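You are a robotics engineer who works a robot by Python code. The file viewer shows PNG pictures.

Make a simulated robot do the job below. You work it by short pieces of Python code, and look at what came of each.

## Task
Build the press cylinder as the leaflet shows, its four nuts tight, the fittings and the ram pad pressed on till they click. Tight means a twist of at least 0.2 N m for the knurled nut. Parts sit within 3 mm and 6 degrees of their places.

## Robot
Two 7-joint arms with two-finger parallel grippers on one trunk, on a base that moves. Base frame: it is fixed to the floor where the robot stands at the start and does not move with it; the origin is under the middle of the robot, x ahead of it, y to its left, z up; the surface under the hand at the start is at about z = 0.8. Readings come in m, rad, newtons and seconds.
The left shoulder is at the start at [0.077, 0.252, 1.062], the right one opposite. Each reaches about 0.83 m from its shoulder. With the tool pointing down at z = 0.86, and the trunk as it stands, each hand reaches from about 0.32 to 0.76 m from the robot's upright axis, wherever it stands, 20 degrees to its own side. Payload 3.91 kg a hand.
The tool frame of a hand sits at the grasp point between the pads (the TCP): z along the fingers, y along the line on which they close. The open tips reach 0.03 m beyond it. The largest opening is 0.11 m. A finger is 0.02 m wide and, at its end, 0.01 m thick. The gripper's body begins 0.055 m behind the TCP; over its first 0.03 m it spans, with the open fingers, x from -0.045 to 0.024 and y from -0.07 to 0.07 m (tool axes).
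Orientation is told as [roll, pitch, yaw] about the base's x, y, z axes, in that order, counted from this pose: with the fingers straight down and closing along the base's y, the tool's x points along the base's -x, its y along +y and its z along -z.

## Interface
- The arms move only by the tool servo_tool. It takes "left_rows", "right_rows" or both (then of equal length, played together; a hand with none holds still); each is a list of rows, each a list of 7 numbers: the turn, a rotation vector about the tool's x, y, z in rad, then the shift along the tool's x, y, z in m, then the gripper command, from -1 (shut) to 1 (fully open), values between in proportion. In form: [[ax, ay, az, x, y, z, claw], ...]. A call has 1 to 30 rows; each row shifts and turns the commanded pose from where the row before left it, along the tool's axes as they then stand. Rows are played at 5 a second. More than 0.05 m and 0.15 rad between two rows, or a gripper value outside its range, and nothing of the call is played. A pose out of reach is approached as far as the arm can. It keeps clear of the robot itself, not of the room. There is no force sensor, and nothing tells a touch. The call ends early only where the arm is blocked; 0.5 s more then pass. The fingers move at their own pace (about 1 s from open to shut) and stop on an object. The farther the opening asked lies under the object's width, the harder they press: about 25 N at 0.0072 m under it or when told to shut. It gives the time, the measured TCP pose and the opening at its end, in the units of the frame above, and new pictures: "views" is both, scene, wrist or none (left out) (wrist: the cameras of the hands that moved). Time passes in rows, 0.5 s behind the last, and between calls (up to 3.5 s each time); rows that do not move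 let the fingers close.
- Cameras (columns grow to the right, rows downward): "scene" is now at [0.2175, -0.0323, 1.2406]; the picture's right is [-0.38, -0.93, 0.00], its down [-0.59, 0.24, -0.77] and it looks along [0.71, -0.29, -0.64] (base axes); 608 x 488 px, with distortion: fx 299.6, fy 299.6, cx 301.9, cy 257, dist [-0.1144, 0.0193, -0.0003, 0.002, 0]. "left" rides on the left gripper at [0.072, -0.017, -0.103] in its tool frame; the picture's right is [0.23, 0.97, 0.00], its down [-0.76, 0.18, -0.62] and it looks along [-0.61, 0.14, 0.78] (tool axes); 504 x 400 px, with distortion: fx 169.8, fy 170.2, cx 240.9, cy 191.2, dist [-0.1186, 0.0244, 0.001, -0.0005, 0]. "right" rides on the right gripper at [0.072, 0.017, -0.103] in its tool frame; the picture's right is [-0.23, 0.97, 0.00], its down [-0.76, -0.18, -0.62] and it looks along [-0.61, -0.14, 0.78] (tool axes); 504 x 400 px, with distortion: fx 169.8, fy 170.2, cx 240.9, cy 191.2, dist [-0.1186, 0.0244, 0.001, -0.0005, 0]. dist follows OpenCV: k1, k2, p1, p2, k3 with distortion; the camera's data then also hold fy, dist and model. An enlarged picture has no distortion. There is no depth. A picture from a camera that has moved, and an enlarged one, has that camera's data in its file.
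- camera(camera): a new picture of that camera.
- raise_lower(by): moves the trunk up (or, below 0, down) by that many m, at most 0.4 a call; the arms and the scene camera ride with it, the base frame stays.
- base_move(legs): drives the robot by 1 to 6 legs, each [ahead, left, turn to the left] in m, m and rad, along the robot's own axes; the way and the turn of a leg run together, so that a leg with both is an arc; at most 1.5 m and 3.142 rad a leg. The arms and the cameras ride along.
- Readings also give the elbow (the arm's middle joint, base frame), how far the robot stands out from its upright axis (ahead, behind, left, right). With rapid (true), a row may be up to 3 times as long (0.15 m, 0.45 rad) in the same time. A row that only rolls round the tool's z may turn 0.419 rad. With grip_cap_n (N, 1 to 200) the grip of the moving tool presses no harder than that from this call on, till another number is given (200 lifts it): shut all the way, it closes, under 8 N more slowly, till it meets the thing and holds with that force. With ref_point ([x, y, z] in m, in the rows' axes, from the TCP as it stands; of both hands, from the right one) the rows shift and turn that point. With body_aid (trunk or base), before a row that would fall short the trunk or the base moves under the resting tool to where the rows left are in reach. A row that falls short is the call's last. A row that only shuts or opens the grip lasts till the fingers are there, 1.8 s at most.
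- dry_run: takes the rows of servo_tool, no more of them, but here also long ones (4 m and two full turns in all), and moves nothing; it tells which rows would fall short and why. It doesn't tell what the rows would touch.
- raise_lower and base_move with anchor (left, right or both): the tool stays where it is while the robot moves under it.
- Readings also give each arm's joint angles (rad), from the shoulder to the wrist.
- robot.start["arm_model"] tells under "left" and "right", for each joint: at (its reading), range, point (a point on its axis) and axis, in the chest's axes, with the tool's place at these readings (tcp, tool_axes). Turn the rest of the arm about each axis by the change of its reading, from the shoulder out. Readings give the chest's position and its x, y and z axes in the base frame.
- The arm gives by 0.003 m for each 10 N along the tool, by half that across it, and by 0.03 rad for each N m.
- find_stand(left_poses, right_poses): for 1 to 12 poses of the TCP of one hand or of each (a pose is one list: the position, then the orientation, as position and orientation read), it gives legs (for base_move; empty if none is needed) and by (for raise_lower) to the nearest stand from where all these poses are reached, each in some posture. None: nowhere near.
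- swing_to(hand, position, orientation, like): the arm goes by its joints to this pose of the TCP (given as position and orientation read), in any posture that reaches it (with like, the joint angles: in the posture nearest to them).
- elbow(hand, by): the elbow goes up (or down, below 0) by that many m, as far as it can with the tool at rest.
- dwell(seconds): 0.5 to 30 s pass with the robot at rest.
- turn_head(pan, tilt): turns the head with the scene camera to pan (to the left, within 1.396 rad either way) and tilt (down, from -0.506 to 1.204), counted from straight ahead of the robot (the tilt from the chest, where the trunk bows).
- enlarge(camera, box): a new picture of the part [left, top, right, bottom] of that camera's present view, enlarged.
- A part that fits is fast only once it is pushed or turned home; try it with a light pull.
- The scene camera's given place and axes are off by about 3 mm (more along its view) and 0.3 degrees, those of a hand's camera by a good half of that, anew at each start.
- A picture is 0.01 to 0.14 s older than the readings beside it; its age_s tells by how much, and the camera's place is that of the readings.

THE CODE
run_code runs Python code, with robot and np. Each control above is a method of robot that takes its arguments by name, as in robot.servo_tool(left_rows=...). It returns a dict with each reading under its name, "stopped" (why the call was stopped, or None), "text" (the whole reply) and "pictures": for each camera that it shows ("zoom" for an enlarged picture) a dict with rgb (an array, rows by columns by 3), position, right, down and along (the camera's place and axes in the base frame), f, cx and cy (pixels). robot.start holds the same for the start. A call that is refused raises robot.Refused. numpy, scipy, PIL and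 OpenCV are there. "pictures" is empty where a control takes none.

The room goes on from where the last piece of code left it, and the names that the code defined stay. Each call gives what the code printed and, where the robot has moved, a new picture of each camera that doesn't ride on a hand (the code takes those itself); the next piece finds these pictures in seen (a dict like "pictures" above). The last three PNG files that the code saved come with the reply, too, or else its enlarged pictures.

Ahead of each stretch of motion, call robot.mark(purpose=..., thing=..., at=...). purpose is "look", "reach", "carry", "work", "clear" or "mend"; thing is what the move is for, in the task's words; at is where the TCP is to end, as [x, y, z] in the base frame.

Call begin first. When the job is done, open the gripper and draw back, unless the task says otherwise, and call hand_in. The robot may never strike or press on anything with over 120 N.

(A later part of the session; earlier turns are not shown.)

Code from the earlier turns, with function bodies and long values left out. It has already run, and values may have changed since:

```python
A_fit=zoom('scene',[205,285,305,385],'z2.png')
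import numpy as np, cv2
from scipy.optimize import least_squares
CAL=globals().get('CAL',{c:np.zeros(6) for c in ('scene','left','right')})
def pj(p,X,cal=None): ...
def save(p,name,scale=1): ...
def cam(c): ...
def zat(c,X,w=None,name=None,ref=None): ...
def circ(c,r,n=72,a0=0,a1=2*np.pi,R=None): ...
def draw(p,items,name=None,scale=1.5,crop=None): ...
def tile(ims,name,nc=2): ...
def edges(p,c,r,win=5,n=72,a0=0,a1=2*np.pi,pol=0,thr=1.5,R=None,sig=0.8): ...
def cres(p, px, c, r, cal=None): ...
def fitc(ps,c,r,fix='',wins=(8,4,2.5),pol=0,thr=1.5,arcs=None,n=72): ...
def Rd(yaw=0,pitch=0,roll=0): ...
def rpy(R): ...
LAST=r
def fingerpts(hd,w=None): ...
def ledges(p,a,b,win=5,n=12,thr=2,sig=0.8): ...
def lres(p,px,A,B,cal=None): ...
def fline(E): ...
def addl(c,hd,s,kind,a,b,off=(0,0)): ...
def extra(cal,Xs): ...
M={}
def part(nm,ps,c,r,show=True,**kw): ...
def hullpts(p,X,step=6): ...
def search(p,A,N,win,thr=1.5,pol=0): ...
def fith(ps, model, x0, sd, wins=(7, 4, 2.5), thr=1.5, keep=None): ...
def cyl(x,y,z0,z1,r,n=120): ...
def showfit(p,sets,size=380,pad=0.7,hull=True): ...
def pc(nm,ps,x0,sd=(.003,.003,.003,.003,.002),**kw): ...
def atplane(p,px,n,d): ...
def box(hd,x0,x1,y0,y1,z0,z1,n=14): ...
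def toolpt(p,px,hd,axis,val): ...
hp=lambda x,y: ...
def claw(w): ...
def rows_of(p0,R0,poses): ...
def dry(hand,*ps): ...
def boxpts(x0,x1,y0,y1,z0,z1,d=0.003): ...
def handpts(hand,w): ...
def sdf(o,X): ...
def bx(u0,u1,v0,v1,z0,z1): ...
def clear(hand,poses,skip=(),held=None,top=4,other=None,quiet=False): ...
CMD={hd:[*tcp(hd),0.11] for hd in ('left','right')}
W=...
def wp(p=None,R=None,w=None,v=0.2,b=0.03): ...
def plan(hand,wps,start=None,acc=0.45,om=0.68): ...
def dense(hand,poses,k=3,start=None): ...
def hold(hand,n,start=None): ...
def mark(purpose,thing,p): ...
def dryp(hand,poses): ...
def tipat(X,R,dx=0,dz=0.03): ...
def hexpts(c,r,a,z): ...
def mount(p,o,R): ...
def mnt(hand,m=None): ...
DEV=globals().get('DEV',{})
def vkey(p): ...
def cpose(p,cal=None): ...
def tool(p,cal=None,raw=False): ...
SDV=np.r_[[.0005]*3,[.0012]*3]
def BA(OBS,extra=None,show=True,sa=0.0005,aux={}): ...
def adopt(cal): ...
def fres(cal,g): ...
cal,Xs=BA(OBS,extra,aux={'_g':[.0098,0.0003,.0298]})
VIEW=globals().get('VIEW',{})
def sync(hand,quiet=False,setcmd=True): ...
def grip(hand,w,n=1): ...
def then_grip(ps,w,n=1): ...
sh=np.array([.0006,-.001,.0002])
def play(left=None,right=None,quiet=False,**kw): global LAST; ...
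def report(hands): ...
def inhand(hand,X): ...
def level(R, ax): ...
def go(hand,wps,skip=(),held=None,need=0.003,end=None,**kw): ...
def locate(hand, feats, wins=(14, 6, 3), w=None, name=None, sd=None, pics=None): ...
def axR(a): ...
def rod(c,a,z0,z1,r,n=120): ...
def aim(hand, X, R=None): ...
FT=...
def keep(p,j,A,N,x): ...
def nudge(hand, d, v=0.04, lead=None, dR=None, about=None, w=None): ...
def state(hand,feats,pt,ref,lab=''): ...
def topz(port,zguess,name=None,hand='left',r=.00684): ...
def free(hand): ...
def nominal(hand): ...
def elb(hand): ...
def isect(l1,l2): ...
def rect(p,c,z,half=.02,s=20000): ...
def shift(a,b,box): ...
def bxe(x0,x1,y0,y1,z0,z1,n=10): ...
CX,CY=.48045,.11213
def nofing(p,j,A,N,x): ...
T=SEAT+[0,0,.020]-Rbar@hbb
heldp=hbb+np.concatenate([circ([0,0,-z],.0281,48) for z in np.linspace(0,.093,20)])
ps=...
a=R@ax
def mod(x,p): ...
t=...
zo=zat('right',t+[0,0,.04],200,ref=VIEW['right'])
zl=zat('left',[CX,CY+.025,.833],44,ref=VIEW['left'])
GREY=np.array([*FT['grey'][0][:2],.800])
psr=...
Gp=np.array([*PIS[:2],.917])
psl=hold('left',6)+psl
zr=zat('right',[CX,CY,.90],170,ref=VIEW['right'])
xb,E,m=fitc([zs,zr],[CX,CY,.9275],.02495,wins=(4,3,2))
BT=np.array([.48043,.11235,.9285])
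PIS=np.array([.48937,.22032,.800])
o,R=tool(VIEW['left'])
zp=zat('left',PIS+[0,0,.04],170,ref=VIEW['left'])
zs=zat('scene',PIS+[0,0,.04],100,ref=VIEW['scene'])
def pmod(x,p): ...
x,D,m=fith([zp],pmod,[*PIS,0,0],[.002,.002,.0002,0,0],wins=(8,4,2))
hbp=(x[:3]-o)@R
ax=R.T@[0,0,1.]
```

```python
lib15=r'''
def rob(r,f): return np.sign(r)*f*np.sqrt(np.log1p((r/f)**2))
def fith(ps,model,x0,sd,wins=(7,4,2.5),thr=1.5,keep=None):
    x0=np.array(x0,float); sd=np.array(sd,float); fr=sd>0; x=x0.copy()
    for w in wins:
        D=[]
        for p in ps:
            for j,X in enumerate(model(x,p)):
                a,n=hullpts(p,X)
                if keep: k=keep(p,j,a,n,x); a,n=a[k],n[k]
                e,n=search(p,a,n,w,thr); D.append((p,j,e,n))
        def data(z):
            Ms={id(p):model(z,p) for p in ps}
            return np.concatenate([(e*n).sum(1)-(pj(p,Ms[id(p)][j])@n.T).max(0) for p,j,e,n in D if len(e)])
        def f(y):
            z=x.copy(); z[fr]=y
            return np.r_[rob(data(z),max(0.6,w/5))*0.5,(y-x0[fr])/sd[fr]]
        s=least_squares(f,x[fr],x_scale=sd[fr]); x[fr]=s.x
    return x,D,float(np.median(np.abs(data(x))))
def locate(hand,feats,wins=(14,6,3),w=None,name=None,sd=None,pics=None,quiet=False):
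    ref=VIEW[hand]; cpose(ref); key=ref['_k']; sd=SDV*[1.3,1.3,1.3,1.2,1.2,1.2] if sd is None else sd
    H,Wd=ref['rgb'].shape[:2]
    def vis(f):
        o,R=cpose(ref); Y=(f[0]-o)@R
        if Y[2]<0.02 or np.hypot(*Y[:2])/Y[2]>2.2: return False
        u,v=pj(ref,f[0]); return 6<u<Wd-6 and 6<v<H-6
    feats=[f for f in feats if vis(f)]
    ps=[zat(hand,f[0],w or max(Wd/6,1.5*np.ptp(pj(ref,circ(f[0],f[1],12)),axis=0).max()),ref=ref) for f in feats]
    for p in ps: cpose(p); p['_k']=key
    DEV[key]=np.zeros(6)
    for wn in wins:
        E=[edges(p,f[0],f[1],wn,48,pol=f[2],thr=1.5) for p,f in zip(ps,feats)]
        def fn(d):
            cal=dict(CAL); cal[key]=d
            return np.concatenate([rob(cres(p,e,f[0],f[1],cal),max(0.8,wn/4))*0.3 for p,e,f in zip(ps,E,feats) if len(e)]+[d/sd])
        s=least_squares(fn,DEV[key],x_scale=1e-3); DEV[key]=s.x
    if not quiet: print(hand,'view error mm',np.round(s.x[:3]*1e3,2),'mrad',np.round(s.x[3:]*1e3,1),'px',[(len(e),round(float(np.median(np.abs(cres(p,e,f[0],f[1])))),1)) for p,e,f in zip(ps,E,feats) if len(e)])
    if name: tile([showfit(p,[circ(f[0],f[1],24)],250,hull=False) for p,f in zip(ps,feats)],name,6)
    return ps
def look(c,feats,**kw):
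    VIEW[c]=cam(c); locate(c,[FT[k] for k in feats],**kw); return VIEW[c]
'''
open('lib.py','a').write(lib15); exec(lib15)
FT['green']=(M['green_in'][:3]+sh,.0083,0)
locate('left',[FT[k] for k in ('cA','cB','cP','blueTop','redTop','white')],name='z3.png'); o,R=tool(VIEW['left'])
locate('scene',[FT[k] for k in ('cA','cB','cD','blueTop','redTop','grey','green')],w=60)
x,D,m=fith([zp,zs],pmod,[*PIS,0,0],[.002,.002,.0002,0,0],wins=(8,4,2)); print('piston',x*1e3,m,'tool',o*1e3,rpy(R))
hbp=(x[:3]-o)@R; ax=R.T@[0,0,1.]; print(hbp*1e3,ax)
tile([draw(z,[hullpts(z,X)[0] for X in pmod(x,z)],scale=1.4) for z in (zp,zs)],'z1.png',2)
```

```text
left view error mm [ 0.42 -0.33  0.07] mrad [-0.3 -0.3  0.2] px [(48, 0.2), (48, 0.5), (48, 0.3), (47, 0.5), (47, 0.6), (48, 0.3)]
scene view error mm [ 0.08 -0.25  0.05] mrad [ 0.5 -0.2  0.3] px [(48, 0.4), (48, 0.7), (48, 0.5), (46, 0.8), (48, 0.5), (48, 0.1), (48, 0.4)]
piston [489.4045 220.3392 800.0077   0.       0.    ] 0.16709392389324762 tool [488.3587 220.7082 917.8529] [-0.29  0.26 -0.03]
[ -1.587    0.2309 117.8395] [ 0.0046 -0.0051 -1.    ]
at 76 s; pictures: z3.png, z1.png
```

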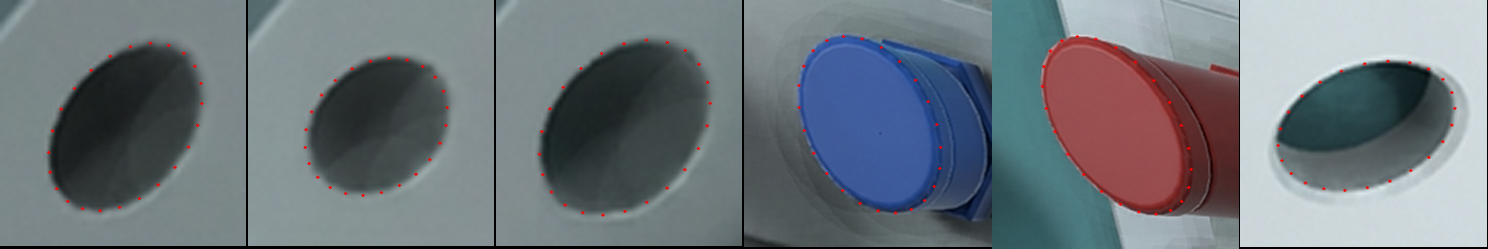

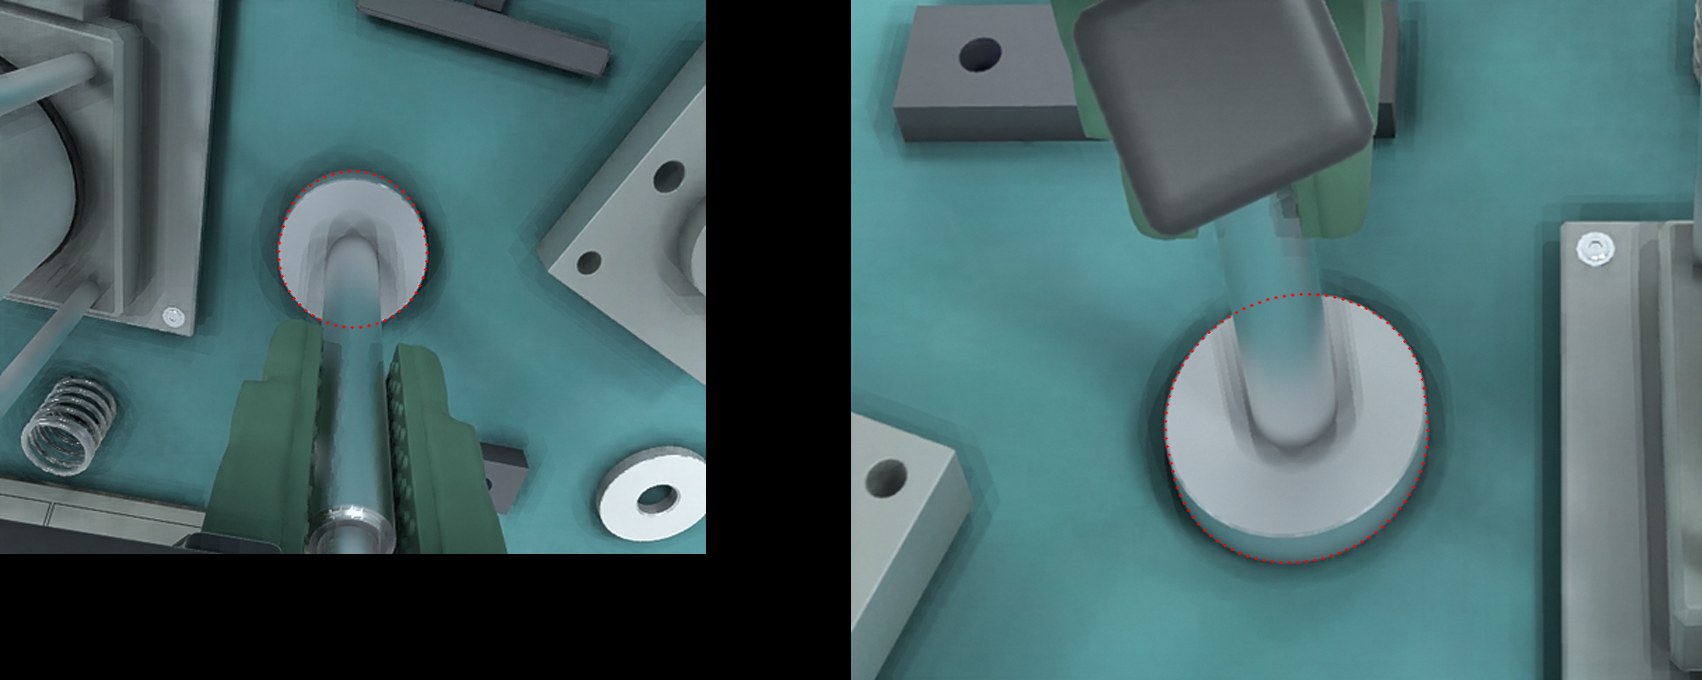

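```python
hbp[1]=0; ax=np.array([.0046,0,-1]); ax/=np.linalg.norm(ax)
W.pop('piston'); W.pop('pistonD'); nominal('left'); o=CMD['left'][0]; Rpi=level(Rd(),ax); T=BT+[0,0,.010]-Rpi@hbp
heldp=hbp+np.r_[cyl(0,0,-.011,0,.0245,48),cyl(0,0,-.05,-.03,.008,16)]
ps=go('left',[wp([o[0],o[1],1.105],v=0.2,b=0.035),wp([T[0],T[1],1.108],Rpi,b=0.025),wp(T,v=0.08)],held=(.0155,heldp),skip=('table',))
mark('carry','piston',T-[0,0,.089]); play(left=ps)
FT['BT']=(BT,.02494,0)
o,R,t=state('left',('cA','cB','blueTop','redTop','green','grey'),hbp,BT); free('left'); a=R@ax; print(a)
look('scene',('cA','cB','cD','blueTop','redTop','green'),w=60); look('right',('grey','green','redTop','blueTop'))
zo=zat('left',t,130,ref=VIEW['left']); zs=zat('scene',t,80,ref=VIEW['scene']);  zr=zat('right',t,150,ref=VIEW['right'])
x,D,m=fith([zo,zs,zr],pmod,[*t,*a[:2]],[.002,.002,.001,0,0],wins=(8,4,2)); print('piston - barrel',(x[:3]-BT)*1e3,m)
tile([draw(z,[circ(BT,.025),hullpts(z,pmod(x,z)[0])[0]],scale=1.05) for z in (zo,zs,zr)],'z2.png',3)
```

```text
left clearance: barrel/held@38 10.6, rodBL/held@31 14.5, rodFL/held@32 14.5, rodFR/held@33 15.0
13 rows; every row is in reach
left w 15.6 q [2.527, 0.072, -1.497, 1.497, 1.969, -1.691, 1.473]
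left tool [ 479.08  112.2  1056.41] [-0.16  0.27 -0.12] vs cmd [-0.3  -0.15  0.07] [-0.16  0.01 -0.12]
   vs summed rows [-0.52  0.33 -0.43 -0.07  0.08 -0.1 ]
t 78.9 chest [0.097 0.171 1.076] stopped None
left view error mm [0.03 0.09 0.8 ] mrad [-0.2 -0.   0.1] px [(48, 0.2), (48, 0.2), (46, 0.7), (48, 0.6), (47, 0.2), (48, 0.1)]
 point-ref mm [-0.28 -0.42 10.87]
[0.0001 0.003  1.    ]
scene view error mm [-0.02 -0.16  0.03] mrad [ 0.3 -0.5  0.2] px [(48, 0.4), (48, 0.9), (48, 0.4), (46, 0.8), (48, 0.6), (48, 0.4)]
right view error mm [-0.19 -0.96  0.06] mrad [-1.  -0.   0.5] px [(48, 0.2), (48, 0.9), (48, 0.4), (47, 0.6)]
piston - barrel [-0.624  -0.4853 11.4689] 0.33413858481790726
at 79 s; pictures: scene, z2.png
```

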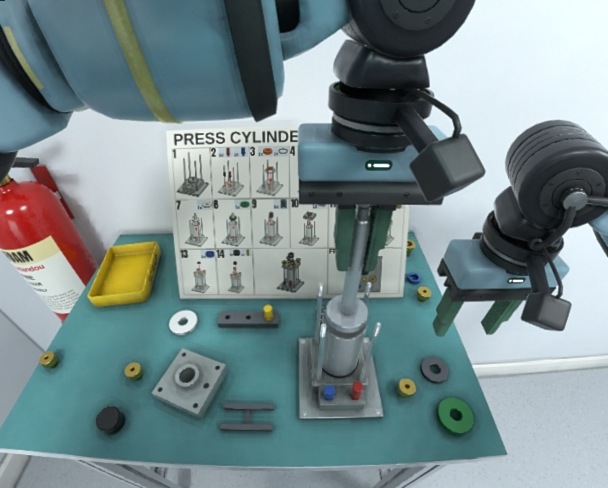

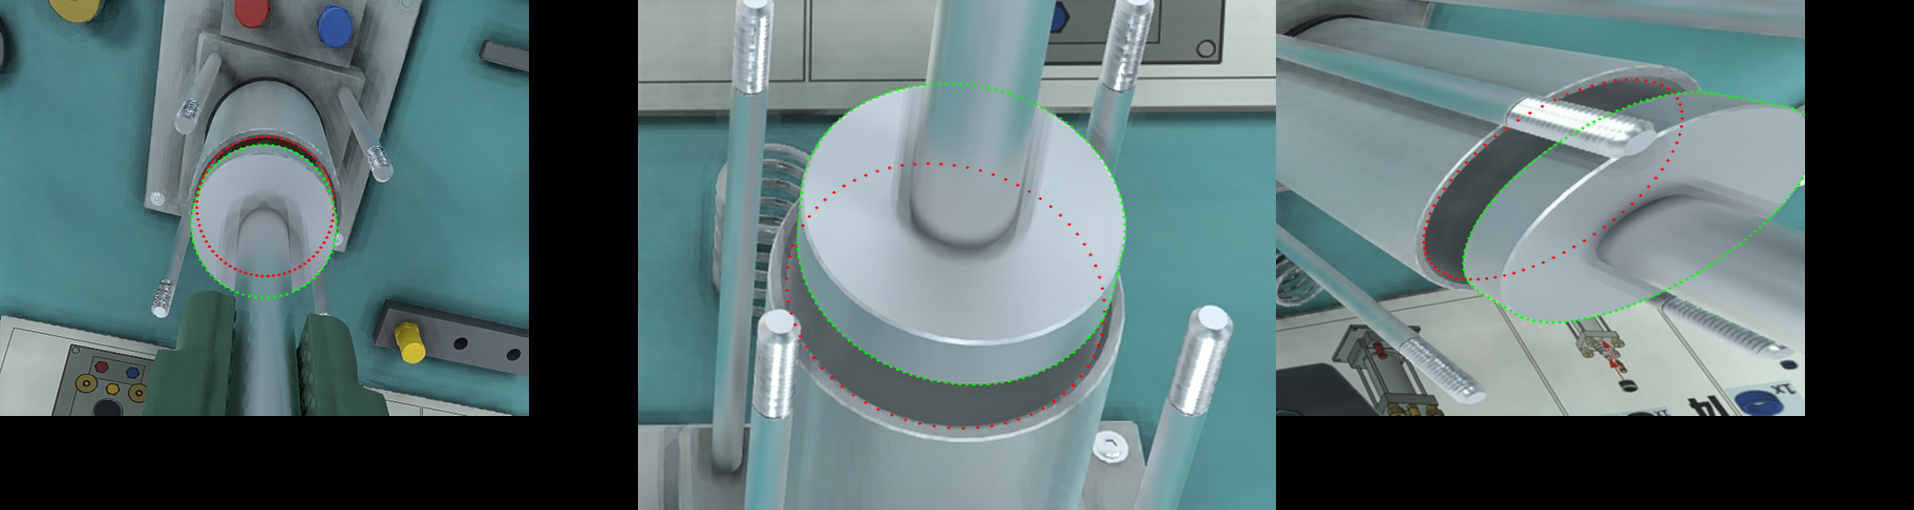

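```python
hbp=(x[:3]-o)@R; e=x[:3]-BT; FB=('cA','cB','blueTop','redTop','green','grey')
mark('carry','piston',T-[0,0,.089])
play(left=nudge('left',[-e[0],-e[1],-(e[2]-.002)],lead=0.5,v=0.03))
o,R,t=state('left',FB,hbp,BT); e=t-BT
if np.hypot(*e[:2])<.0015:
    play(left=nudge('left',[-e[0]*.85,-e[1]*.85,-(e[2]+.005)],lead=0.2,v=0.02))
    o,R,t=state('left',FB,hbp,BT); e=t-BT
    if e[2]<-.0035:
        p=CMD['left'][0]; d=np.array([-e[0]*.5,-e[1]*.5,.8492-t[2]])
        play(left=plan('left',[wp(p+d*[1,1,.9],v=0.06,b=0.002),wp(p+d,v=0.025)]))
        o,R,t=state('left',FB,hbp,np.array([CX,CY,.8492]))
a=R@ax; print(a)
zo=zat('left',BT,170,ref=VIEW['left']); zs=zat('scene',BT,110); zr=zat('right',BT-[0,0,.03],200)
tile([draw(z,[circ(BT,.025)],scale=1.05) for z in (zo,zs,zr)],'z2.png',3)
```

```text
left w 15.6 q [2.512, 0.079, -1.506, 1.515, 1.955, -1.679, 1.478]
left tool [ 480.01  113.31 1046.76] [-0.17  0.39  0.03] vs cmd [ 0.    0.48 -0.11] [-0.17  0.13  0.03]
   vs summed rows [-0.23  0.98 -0.61 -0.08  0.2   0.05]
t 79.6 chest [0.097 0.171 1.076] stopped None
left view error mm [0.7  0.12 0.61] mrad [-0.2 -1.1 -1.3] px [(48, 0.2), (48, 0.4), (45, 0.9), (47, 0.5), (48, 0.2), (48, 0.3)]
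 point-ref mm [0.98 0.55 1.7 ]
left w 15.6 q [2.503, 0.08, -1.511, 1.525, 1.946, -1.669, 1.484]
left tool [ 479.99  114.79 1040.63] [-0.24  0.32 -0.04] vs cmd [0.82 2.43 0.45] [-0.24  0.06 -0.03]
   vs summed rows [ 0.58  2.93 -0.05 -0.15  0.13 -0.02]
t 80.4 chest [0.097 0.171 1.076] stopped None
left view error mm [ 0.15 -0.85  0.81] mrad [-0.8 -0.  -0.6] px [(48, 0.5), (48, 0.3), (47, 1.3), (48, 0.8), (48, 0.2), (48, 0.3)]
 point-ref mm [ 0.32  0.82 -4.31]
left w 15.6 q [2.4, 0.093, -1.597, 1.623, 1.841, -1.553, 1.532]
left tool [478.69 112.75 968.18] [-0.15  0.06 -0.19] vs cmd [-0.33  0.79  2.99] [-0.15 -0.2  -0.19]
   vs summed rows [-0.65  1.41  2.48 -0.06 -0.13 -0.17]
t 82.3 chest [0.097 0.171 1.076] stopped None
left view error mm [ 0.25 -0.29 -0.2 ] mrad [-0.7 -0.1  1.8] px [(48, 0.4), (48, 0.4), (48, 0.4), (48, 0.5), (48, 0.5), (48, 0.2)]
 point-ref mm [-0.4  -0.07  1.53]
[-0.0036  0.0033  1.    ]
at 82 s; pictures: scene, z2.png
```

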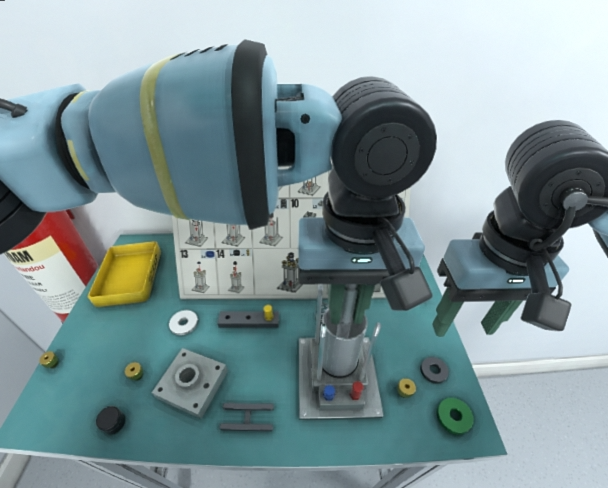

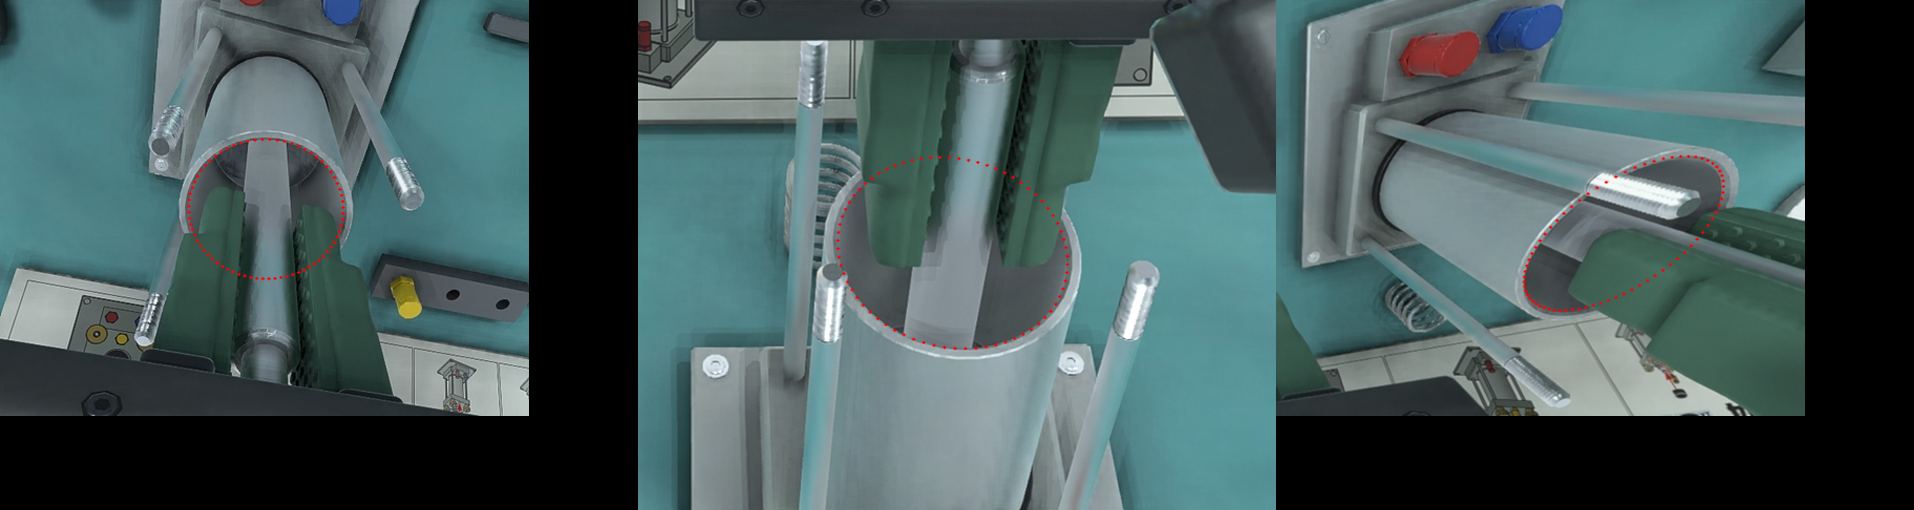

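```python
W['piston']=('c',CX,CY,.85,.9945,.0081); W['stub']=('c',CX,CY,.99,1.0075,.0055)
WHITE=np.array([*Xs['white'][:2],.800])
nominal('left'); o=CMD['left'][0].copy(); o[2]=CMD['left'][0][2]
psl=go('left',[wp(o+[0,0,.002],w=0.030,b=0.001),wp(o+[0,0,.095],v=0.15,b=0.02),wp([.53,.33,1.04],Rd(),0.062,b=0.07),wp([*WHITE[:2],.965],v=0.15)],skip=('piston','stub'))
clear('left',dense('left',psl)[5:],top=3)
look('right',('grey','green','redTop','blueTop','nut3')); Gg=GREY+[0,0,.0314]
d=Gg-tool(VIEW['right'])[0]; p=CMD['right'][0]; Rg_=Rd()@tool(VIEW['right'])[1].T@CMD['right'][1]
psr=go('right',[wp(p+d*[1,1,.85],Rg_,v=0.15,b=0.005),wp(p+d,v=0.04)],skip=('grey','table'))
psr=then_grip(hold('right',max(0,len(psl)-len(psr)-4))+psr,0.0,4)
mark('reach','grey washer',Gg); play(left=psl,right=psr); free('left')
lib16=r'''
def washer_inhand(hand,c,h,r,feats,name=None,rin=None):
    # a flat round part that still lies on the table between the pads: its underside's centre in the tool frame
    locate(hand,[FT[k] for k in feats]); o,R=tool(VIEW[hand]); z=zat(hand,c+[0,0,h/2],max(84,r*4600),ref=VIEW[hand])
    x,D,m=fith([z],lambda x,p:[cyl(x[0],x[1],x[2]+.0003,x[2]+h-.0003,r)],[o[0],o[1],c[2]],[.003,.002,.0007],wins=(16,8,4,2.5),keep=lambda p,j,A,N,x:np.abs(N[:,1])>0.5)
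    hb=(x-o)@R; print('in hand',np.round(hb*1e3,2),'px',round(m,2),'tool z',round(o[2]*1e3,1))
    if name: draw(z,[hullpts(z,cyl(x[0],x[1],x[2]+.0003,x[2]+h-.0003,r))[0]],name,1.5)
    return hb,R.T@[0,0,1.]
'''
open('lib.py','a').write(lib16); exec(lib16)
hbg,ax=washer_inhand('right',GREY,.007,.02095,('green','nut3','redTop','blueTop'),'z1.png')
look('scene',('cA','cB','cD','blueTop','redTop'),w=60); look('left',('white','cB','cC','cP','cD','yel'))
zs=zat('scene',[CX,CY,.975],110,ref=VIEW['scene']); zl=zat('left',[CX,CY,.975],200,ref=VIEW['left'])
tile([draw(z,[hullpts(z,cyl(CX,CY,.93,.9935,.00803))[0],circ([CX,CY,1.007],.0045,24)],scale=1.3) for z in (zs,zl)],'z2.png')
```

```text
left clearance: barrel/finger@0 7.8, rodFR/finger@5 15.3, rodFL/finger@5 15.3, rodBL/finger@5 18.5
16 rows; every row is in reach
left clearance: piston/finger@0 6.7, stub/finger@7 9.3, barrel/finger@0 11.0
right view error mm [-0.71 -0.09  0.16] mrad [ 0.2  0.9 -0. ] px [(47, 0.2), (45, 0.4), (48, 0.3), (47, 0.7), (48, 0.6)]
right clearance: nut3/finger@20 14.1, green/finger@20 40.1, plate/finger@20 52.3, rodFR/flange@20 64.2
7 rows; every row is in reach
left w 61.4 q [2.328, 0.733, -1.585, 1.737, 1.744, -1.663, 1.018]
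left tool [564.84 374.   964.31] [-0.37  0.23 -0.26] vs cmd [ 1.62  0.67 -0.69] [-0.37  0.23 -0.26]
   vs summed rows [ 1.19  1.32 -0.83 -0.3   0.3  -0.25]
right w 40.2 q [2.112, 0.869, -1.705, 2.119, -1.655, 1.45, -1.897]
right tool [473.25 -40.6  831.02] [0.16 0.03 0.05] vs cmd [ 0.35 -1.55  0.22] [ 0.18  0.07 -0.05]
   vs summed rows [ 1.24 -0.79  0.35  0.2   0.08 -0.01]
t 86.1 chest [0.097 0.17  1.079] stopped None
right view error mm [-0.53  0.14 -0.61] mrad [0.  0.4 0.2] px [(28, 4.1), (42, 0.6)]
in hand [ 0.23 -0.   29.66] px 0.39 tool z 830.4
scene view error mm [-0.04 -0.09  0.11] mrad [-0.  -0.3 -0.1] px [(48, 0.4), (48, 0.6), (48, 0.4), (47, 0.7), (48, 0.3)]
left view error mm [-0.13  0.12  0.06] mrad [-0.   0.3  1.3] px [(48, 0.4), (48, 1.3), (46, 0.4), (48, 0.3), (46, 0.2)]
at 86 s; pictures: scene, z1.png, z2.png
```

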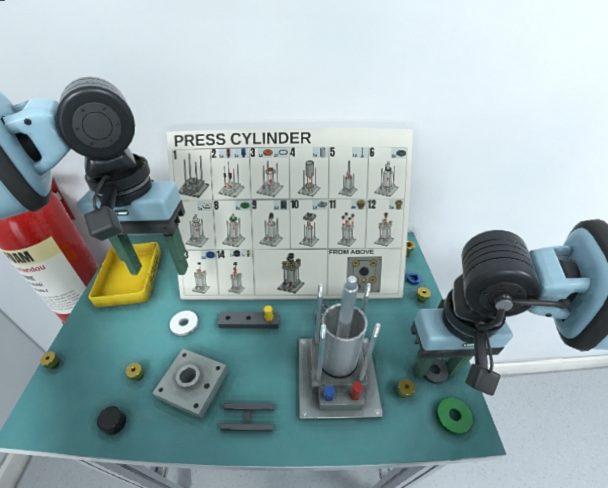

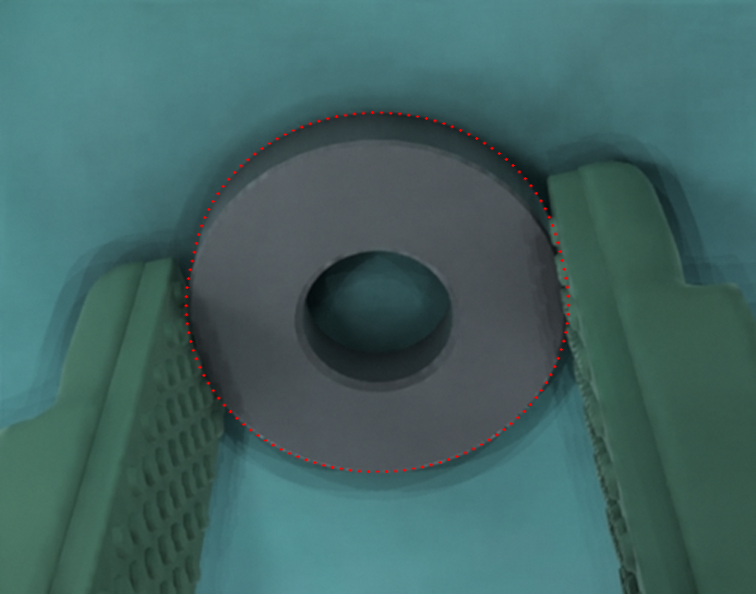

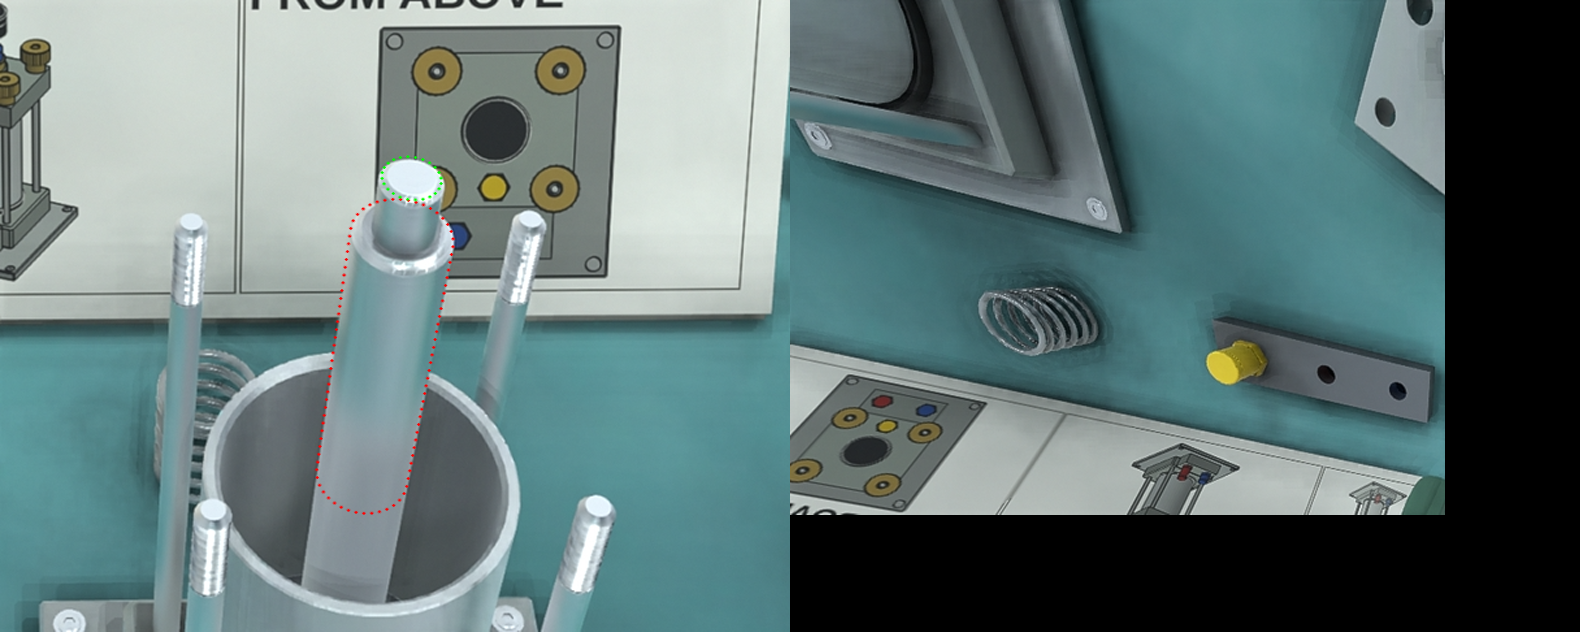

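```python
TIP=np.array([CX,CY,1.0065]); hbg=np.array([.0004,0,.0303]); W.pop('grey')
nominal('right'); o=CMD['right'][0]; Rw=level(Rd(),ax); T=TIP+[0,0,.005]-Rw@hbg
heldp=hbg+cyl(0,0,-.007,0,.021,36)
ps=go('right',[wp([o[0],o[1],.93],v=0.18,b=0.05),wp([.478,.0,1.062],Rw,b=0.05),wp([T[0],T[1],1.066],b=0.018),wp(T,v=0.06)],held=(.04,heldp),skip=('table',))
mark('carry','grey washer',T-[0,0,.08]); play(right=ps)
FB=('cA','cB','blueTop','redTop','green','BT')
o,R,t=state('right',FB,hbg,TIP); free('right')
lib17=r'''
def show3(hand,t,h,r,name,rin=.00835,extra=()):
    zo=zat(hand,t-[0,0,.005],120,ref=VIEW[hand]); zs=zat('scene',t-[0,0,.005],100)
    ov=[cyl(CX,CY,.93,.9935,.00803),cyl(t[0],t[1],t[2]+.0003,t[2]+h-.0003,r)]
    tile([draw(z,[hullpts(z,X)[0] for X in ov]+[circ([t[0],t[1],t[2]+h-.0008],rin,30),circ(TIP,.004,20)]+list(extra),scale=1.4) for z in (zo,zs)],name,2)
    return zo,zs
'''
open('lib.py','a').write(lib17); exec(lib17)
show3('right',t,.007,.02095,'z1.png');
```

```text
right clearance: stub/finger@38 15.1, nut3/finger@0 19.6, piston/finger@38 21.0, green/held@0 26.3
13 rows; every row is in reach
right w 40.4 q [2.489, 0.391, -1.475, 1.787, -1.196, 1.717, -1.712]
right tool [ 479.84  111.03 1041.13] [ 0.   -0.03 -0.02] vs cmd [-1.03 -1.02 -0.66] [-0.16 -0.08 -0.02]
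   vs summed rows [-0.15 -0.52 -0.39 -0.18 -0.04  0.01]
t 89.1 chest [0.097 0.17  1.072] stopped None
right view error mm [-0.11  0.02  0.37] mrad [ 0.9  0.  -1.3] px [(48, 0.3), (48, 0.5), (48, 0.5), (48, 0.5), (47, 0.2), (30, 0.6)]
 point-ref mm [-1.12 -1.05  4.68]
at 89 s; pictures: scene, z1.png
```

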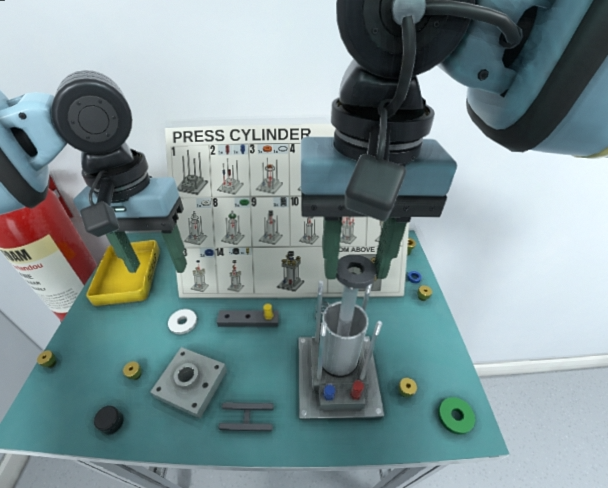

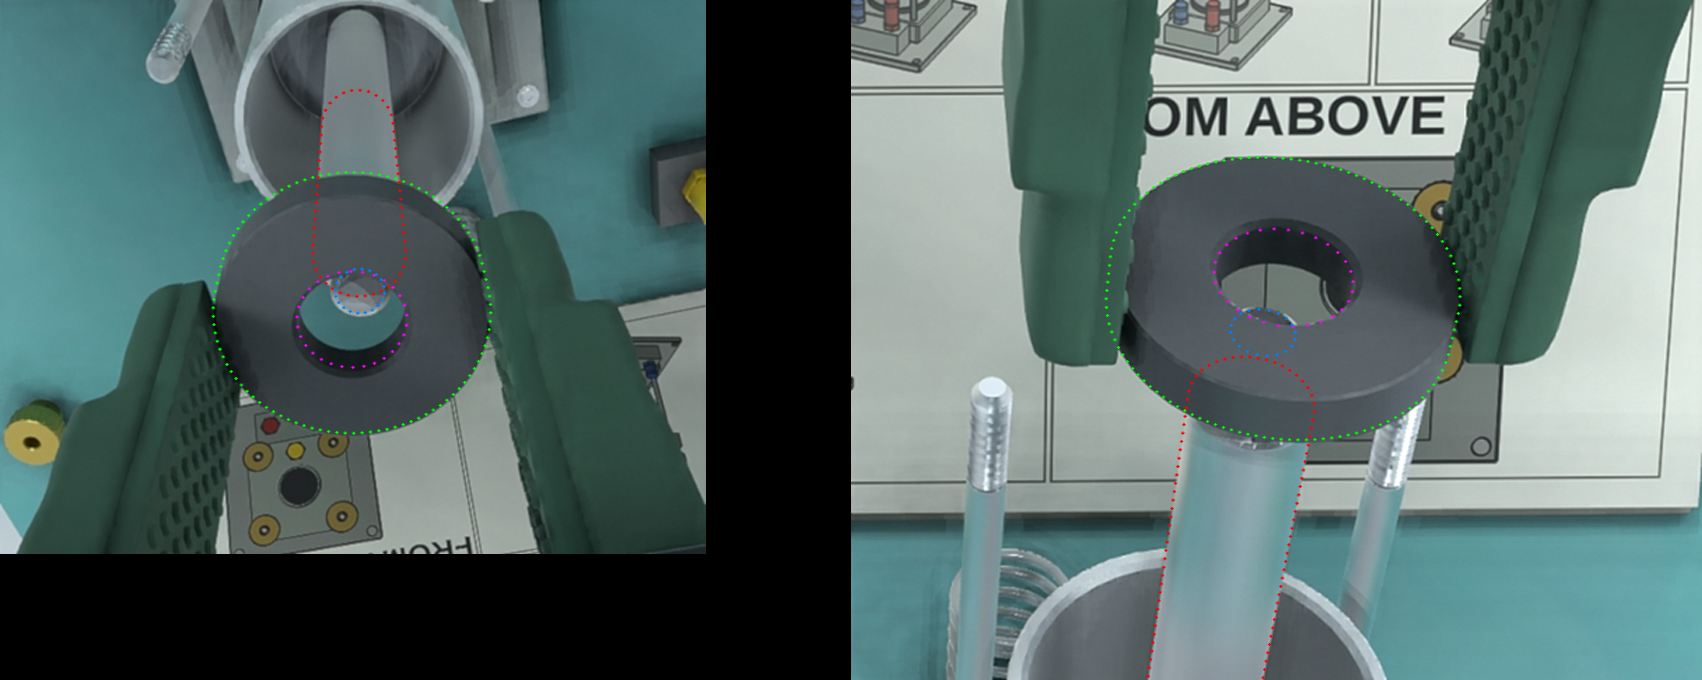

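```python
lib18=r'''
def thread(hand,hb,t,feats,zend,thing,off=(0.0002,0)):
    ref=np.array([CX+off[0],CY+off[1],0]); e=t-ref
    mark('carry',thing,tool(VIEW[hand])[0]+[-e[0],-e[1],zend-t[2]])
    play(**{hand:nudge(hand,[-e[0],-e[1],.988-t[2]],lead=0.35,v=0.035)})
    o,R,t=state(hand,feats,hb,ref+[0,0,.988]); e=t-ref
    if abs(t[2]-.988)>.002: return o,R,t,False
    p=CMD[hand][0]; d=np.array([-e[0]*.6,-e[1]*.6,zend-t[2]])
    play(**{hand:plan(hand,[wp(p+d*[1,1,.88],v=0.07,b=0.002),wp(p+d,v=0.03)])})
    o,R,t=state(hand,feats,hb,ref+[0,0,zend]); return o,R,t,True
'''
open('lib.py','a').write(lib18); exec(lib18)
FB=('cA','cB','blueTop','redTop','green','nut3')
o,R,t,ok=thread('right',hbg,t,FB,.932,'grey washer'); print(ok)
show3('right',t,.007,.02095,'z1.png');
```

```text
right w 40.4 q [2.45, 0.393, -1.494, 1.815, -1.236, 1.686, -1.698]
right tool [ 481.58  112.57 1018.76] [ 0.09  0.01 -0.06] vs cmd [-0.61 -0.53  0.15] [-0.07 -0.04 -0.06]
   vs summed rows [ 0.25 -0.04  0.42 -0.09 -0.01 -0.04]
t 90.2 chest [0.097 0.17  1.072] stopped None
right view error mm [-0.89  0.07 -0.64] mrad [-0.2  1.3 -0.8] px [(48, 0.3), (48, 0.3), (48, 0.6), (48, 0.3), (48, 0.3), (48, 0.6)]
 point-ref mm [-0.54  0.46 -0.26]
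right w 40.4 q [2.381, 0.407, -1.567, 1.88, -1.325, 1.595, -1.677]
right tool [479.87 113.28 962.29] [ 0.11  0.06 -0.  ] vs cmd [-2.65  0.46 -0.59] [-0.06  0.01 -0.  ]
   vs summed rows [-1.82  0.93 -0.32 -0.08  0.05  0.02]
t 91.8 chest [0.097 0.17  1.07 ] stopped None
right view error mm [ 0.59 -0.56 -0.29] mrad [-0.2 -0.8 -1.6] px [(48, 0.4), (48, 0.5), (48, 0.7), (48, 0.2), (48, 0.4), (48, 0.8)]
 point-ref mm [-0.55  0.52 -0.24]
True
at 92 s; pictures: scene, z1.png
```

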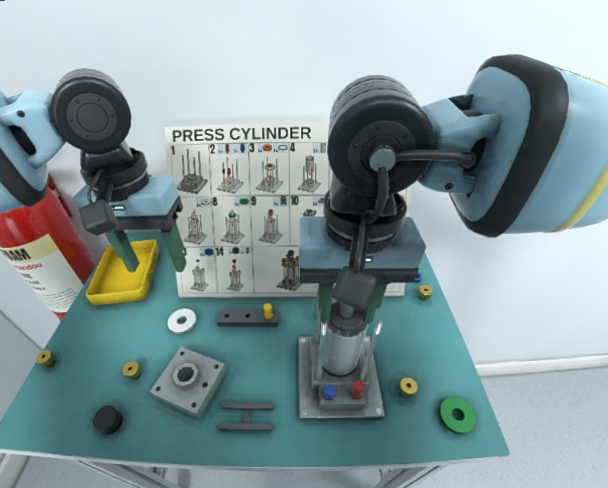

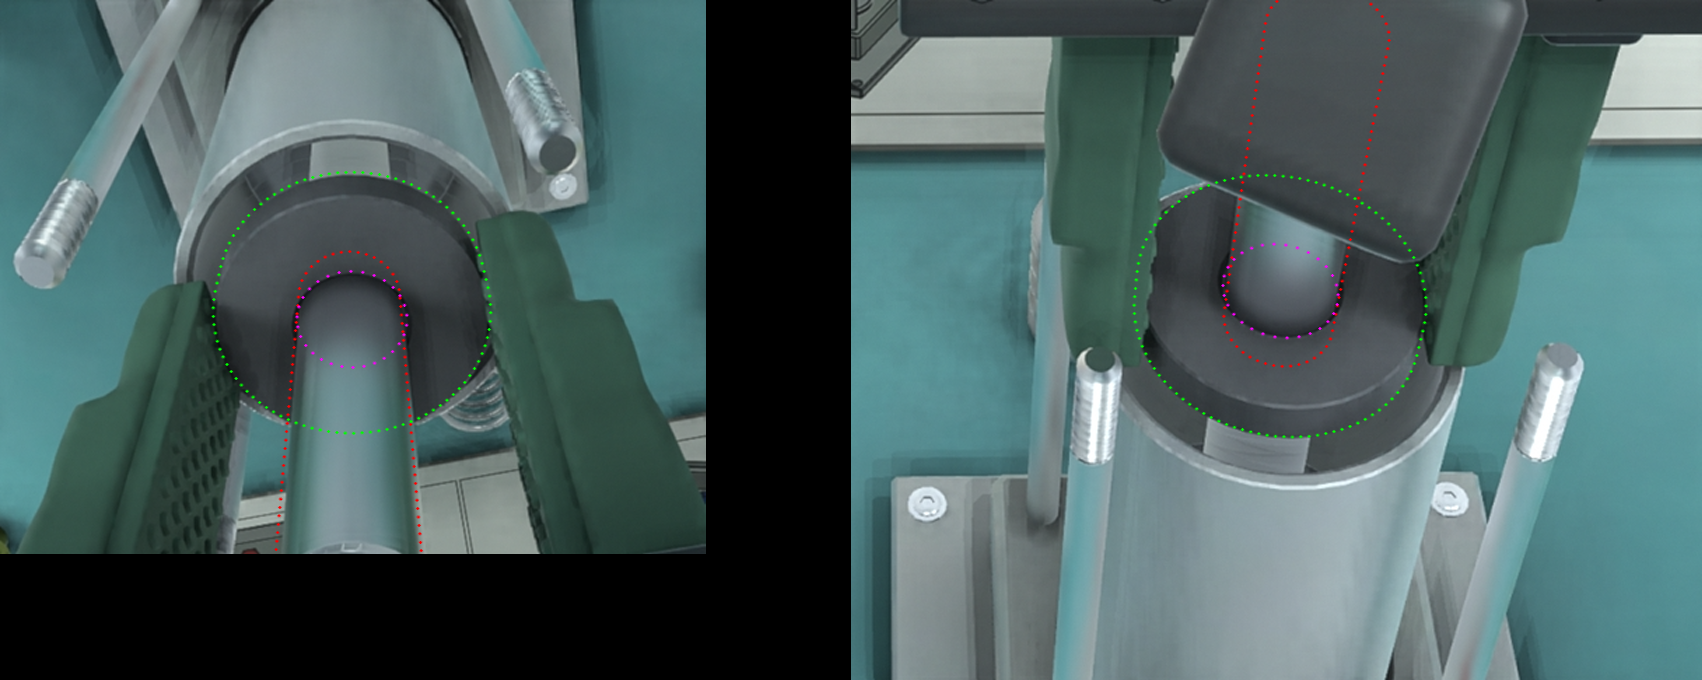

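```python
GREEN=np.array([*FT['green'][0][:2],.800])
nominal('right'); o=CMD['right'][0].copy()
psr=go('right',[wp(o+[0,0,.0003],w=0.050,b=0.0003),wp(o+[0,0,.102],v=0.16,b=0.02),wp([.42,-.05,1.05],Rd(),0.062,b=0.06),wp([*GREEN[:2],.945],v=0.16)],skip=('piston','stub','barrel'))
clear('right',dense('right',psr)[3:],top=3)
look('left',('white','cB','cC','cP','cD','yel')); Gg=WHITE+[0,0,.0316]
d=Gg-tool(VIEW['left'])[0]; p=CMD['left'][0]; Rg_=Rd()@tool(VIEW['left'])[1].T@CMD['left'][1]
psl=go('left',[wp(p+d*[1,1,.87],Rg_,v=0.15,b=0.005),wp(p+d,v=0.04)],skip=('white','table'))
psl=then_grip(hold('left',max(0,len(psr)-len(psl)-4))+psl,0.0,4)
mark('reach','white washer',Gg); play(left=psl,right=psr); free('right')
hbw,ax=washer_inhand('left',WHITE,.007,.02447,('cB','cC','yel'),'z1.png')
zs=zat('scene',[CX,CY,.94],110); save(zs,'z2.png')
```

```text
right clearance: rodBR/finger@7 15.1, rodBL/finger@6 15.1, rodFL/finger@8 18.7, rodFR/finger@7 18.7
16 rows; every row is in reach
right clearance: piston/finger@0 2.8, barrel/finger@0 5.1, stub/finger@0 5.6
left view error mm [ 0.65 -0.61 -0.35] mrad [-0.9 -0.7 -0.1] px [(48, 0.4), (48, 1.1), (46, 0.7), (48, 0.3), (48, 0.4)]
left clearance: rack/finger@23 21.1, leaflet/finger@23 45.0, cap/finger@23 52.1, nut2/finger@23 76.9
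8 rows; every row is in reach
left w 47.2 q [2.142, 0.744, -1.691, 1.787, 1.543, -1.459, 1.059]
left tool [562.37 373.28 832.22] [ 0.36 -0.41  0.18] vs cmd [ 0.47  0.23 -0.48] [ 0.1  -0.18  0.02]
   vs summed rows [-0.12  1.04 -0.62  0.17 -0.11  0.02]
right w 62.2 q [2.344, 0.983, -1.529, 2.365, -1.335, 1.637, -1.763]
right tool [399.81 -48.94 942.71] [-0.01 -0.    0.05] vs cmd [-1.35 -0.72 -2.29] [-0.01 -0.    0.05]
   vs summed rows [-0.68 -0.51 -2.02 -0.04  0.01  0.09]
t 96.1 chest [0.099 0.17  1.071] stopped None
left view error mm [-0.44 -0.55  0.33] mrad [-0.4  0.2  0.5] px [(47, 0.6), (47, 0.5)]
in hand [-1.54 -0.02 32.29] px 0.11 tool z 832.5
at 96 s; pictures: scene, z1.png, z2.png
```

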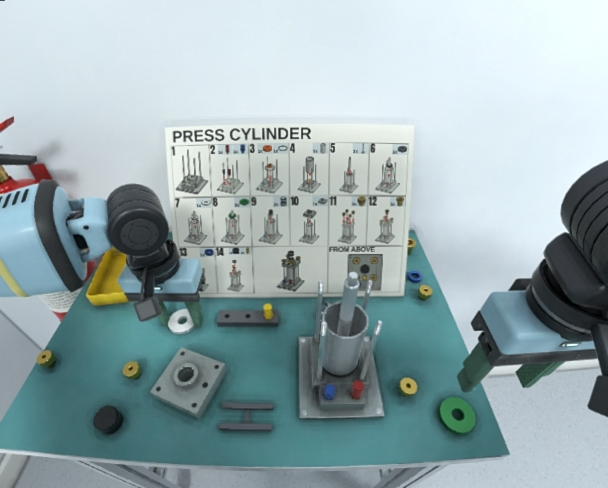

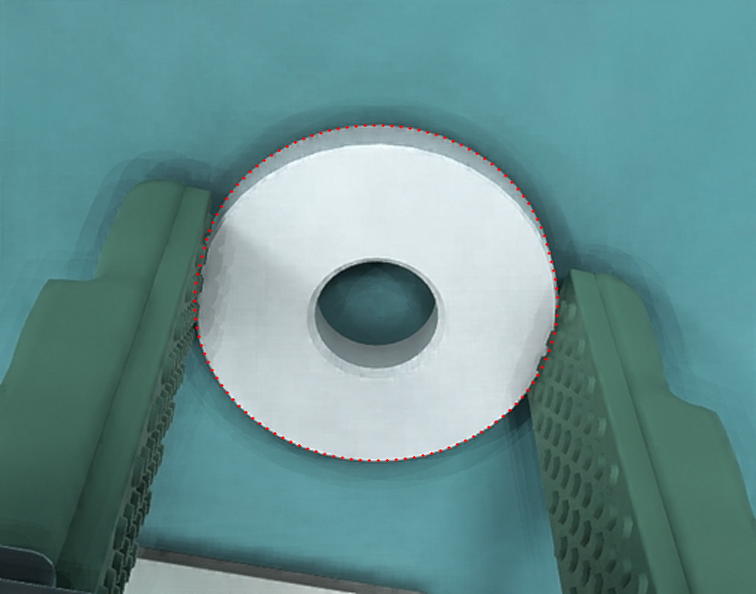

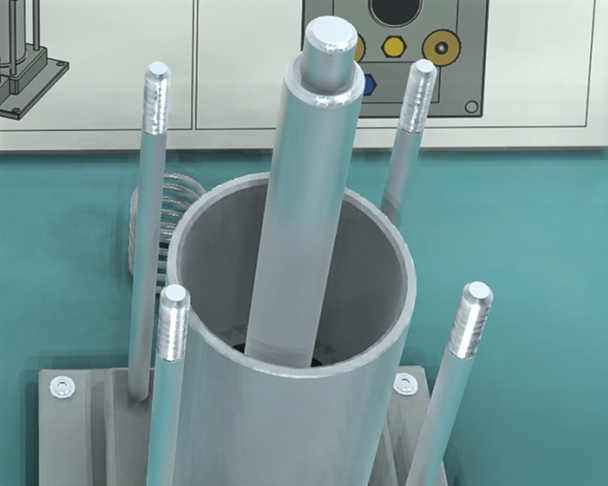

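```python
W.pop('white'); nominal('left'); o=CMD['left'][0]; ax[1]=0; Rw=level(Rd(),ax); T=TIP+[0,0,.005]-Rw@hbw
heldp=hbw+cyl(0,0,-.007,0,.0245,36)
ps=go('left',[wp([o[0],o[1],.93],v=0.18,b=0.06),wp([.495,.235,1.064],Rw,b=0.05),wp([T[0],T[1],1.068],b=0.018),wp(T,v=0.06)],held=(.047,heldp),skip=('table',))
mark('carry','white washer',T-[0,0,.082]); play(left=ps)
o,R,t=state('left',FB,hbw,TIP); free('left')
show3('left',t,.007,.02447,'z1.png')
zi=zat('left',[CX-.005,CY,.875],50,ref=VIEW['left'])
draw(zi,[circ([CX,CY,.8612],.0244,60),circ([CX,CY,.868],.0208,60),circ([CX,CY,.868],.0085,24)],'z2.png',2);
```

```text
left clearance: stub/finger@44 19.1, piston/held@44 23.5, rack/finger@0 28.7, leaflet/held@0 29.1
15 rows; every row is in reach
left w 47.2 q [2.51, 0.072, -1.489, 1.52, 1.937, -1.689, 1.501]
left tool [ 479.18  111.43 1042.3 ] [-0.08 -0.34  0.23] vs cmd [ 0.49 -0.73 -1.48] [-0.08  0.06  0.23]
   vs summed rows [ 0.35 -0.05 -1.83 -0.04  0.15  0.22]
t 99.4 chest [0.099 0.17  1.072] stopped None
left view error mm [-0.29 -0.28  1.02] mrad [-0.   0.5  0.7] px [(48, 0.7), (48, 0.1), (42, 0.7), (48, 0.5), (42, 0.5), (48, 1.4)]
 point-ref mm [ 0.09 -1.    4.51]
at 99 s; pictures: scene, z1.png, z2.png
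```

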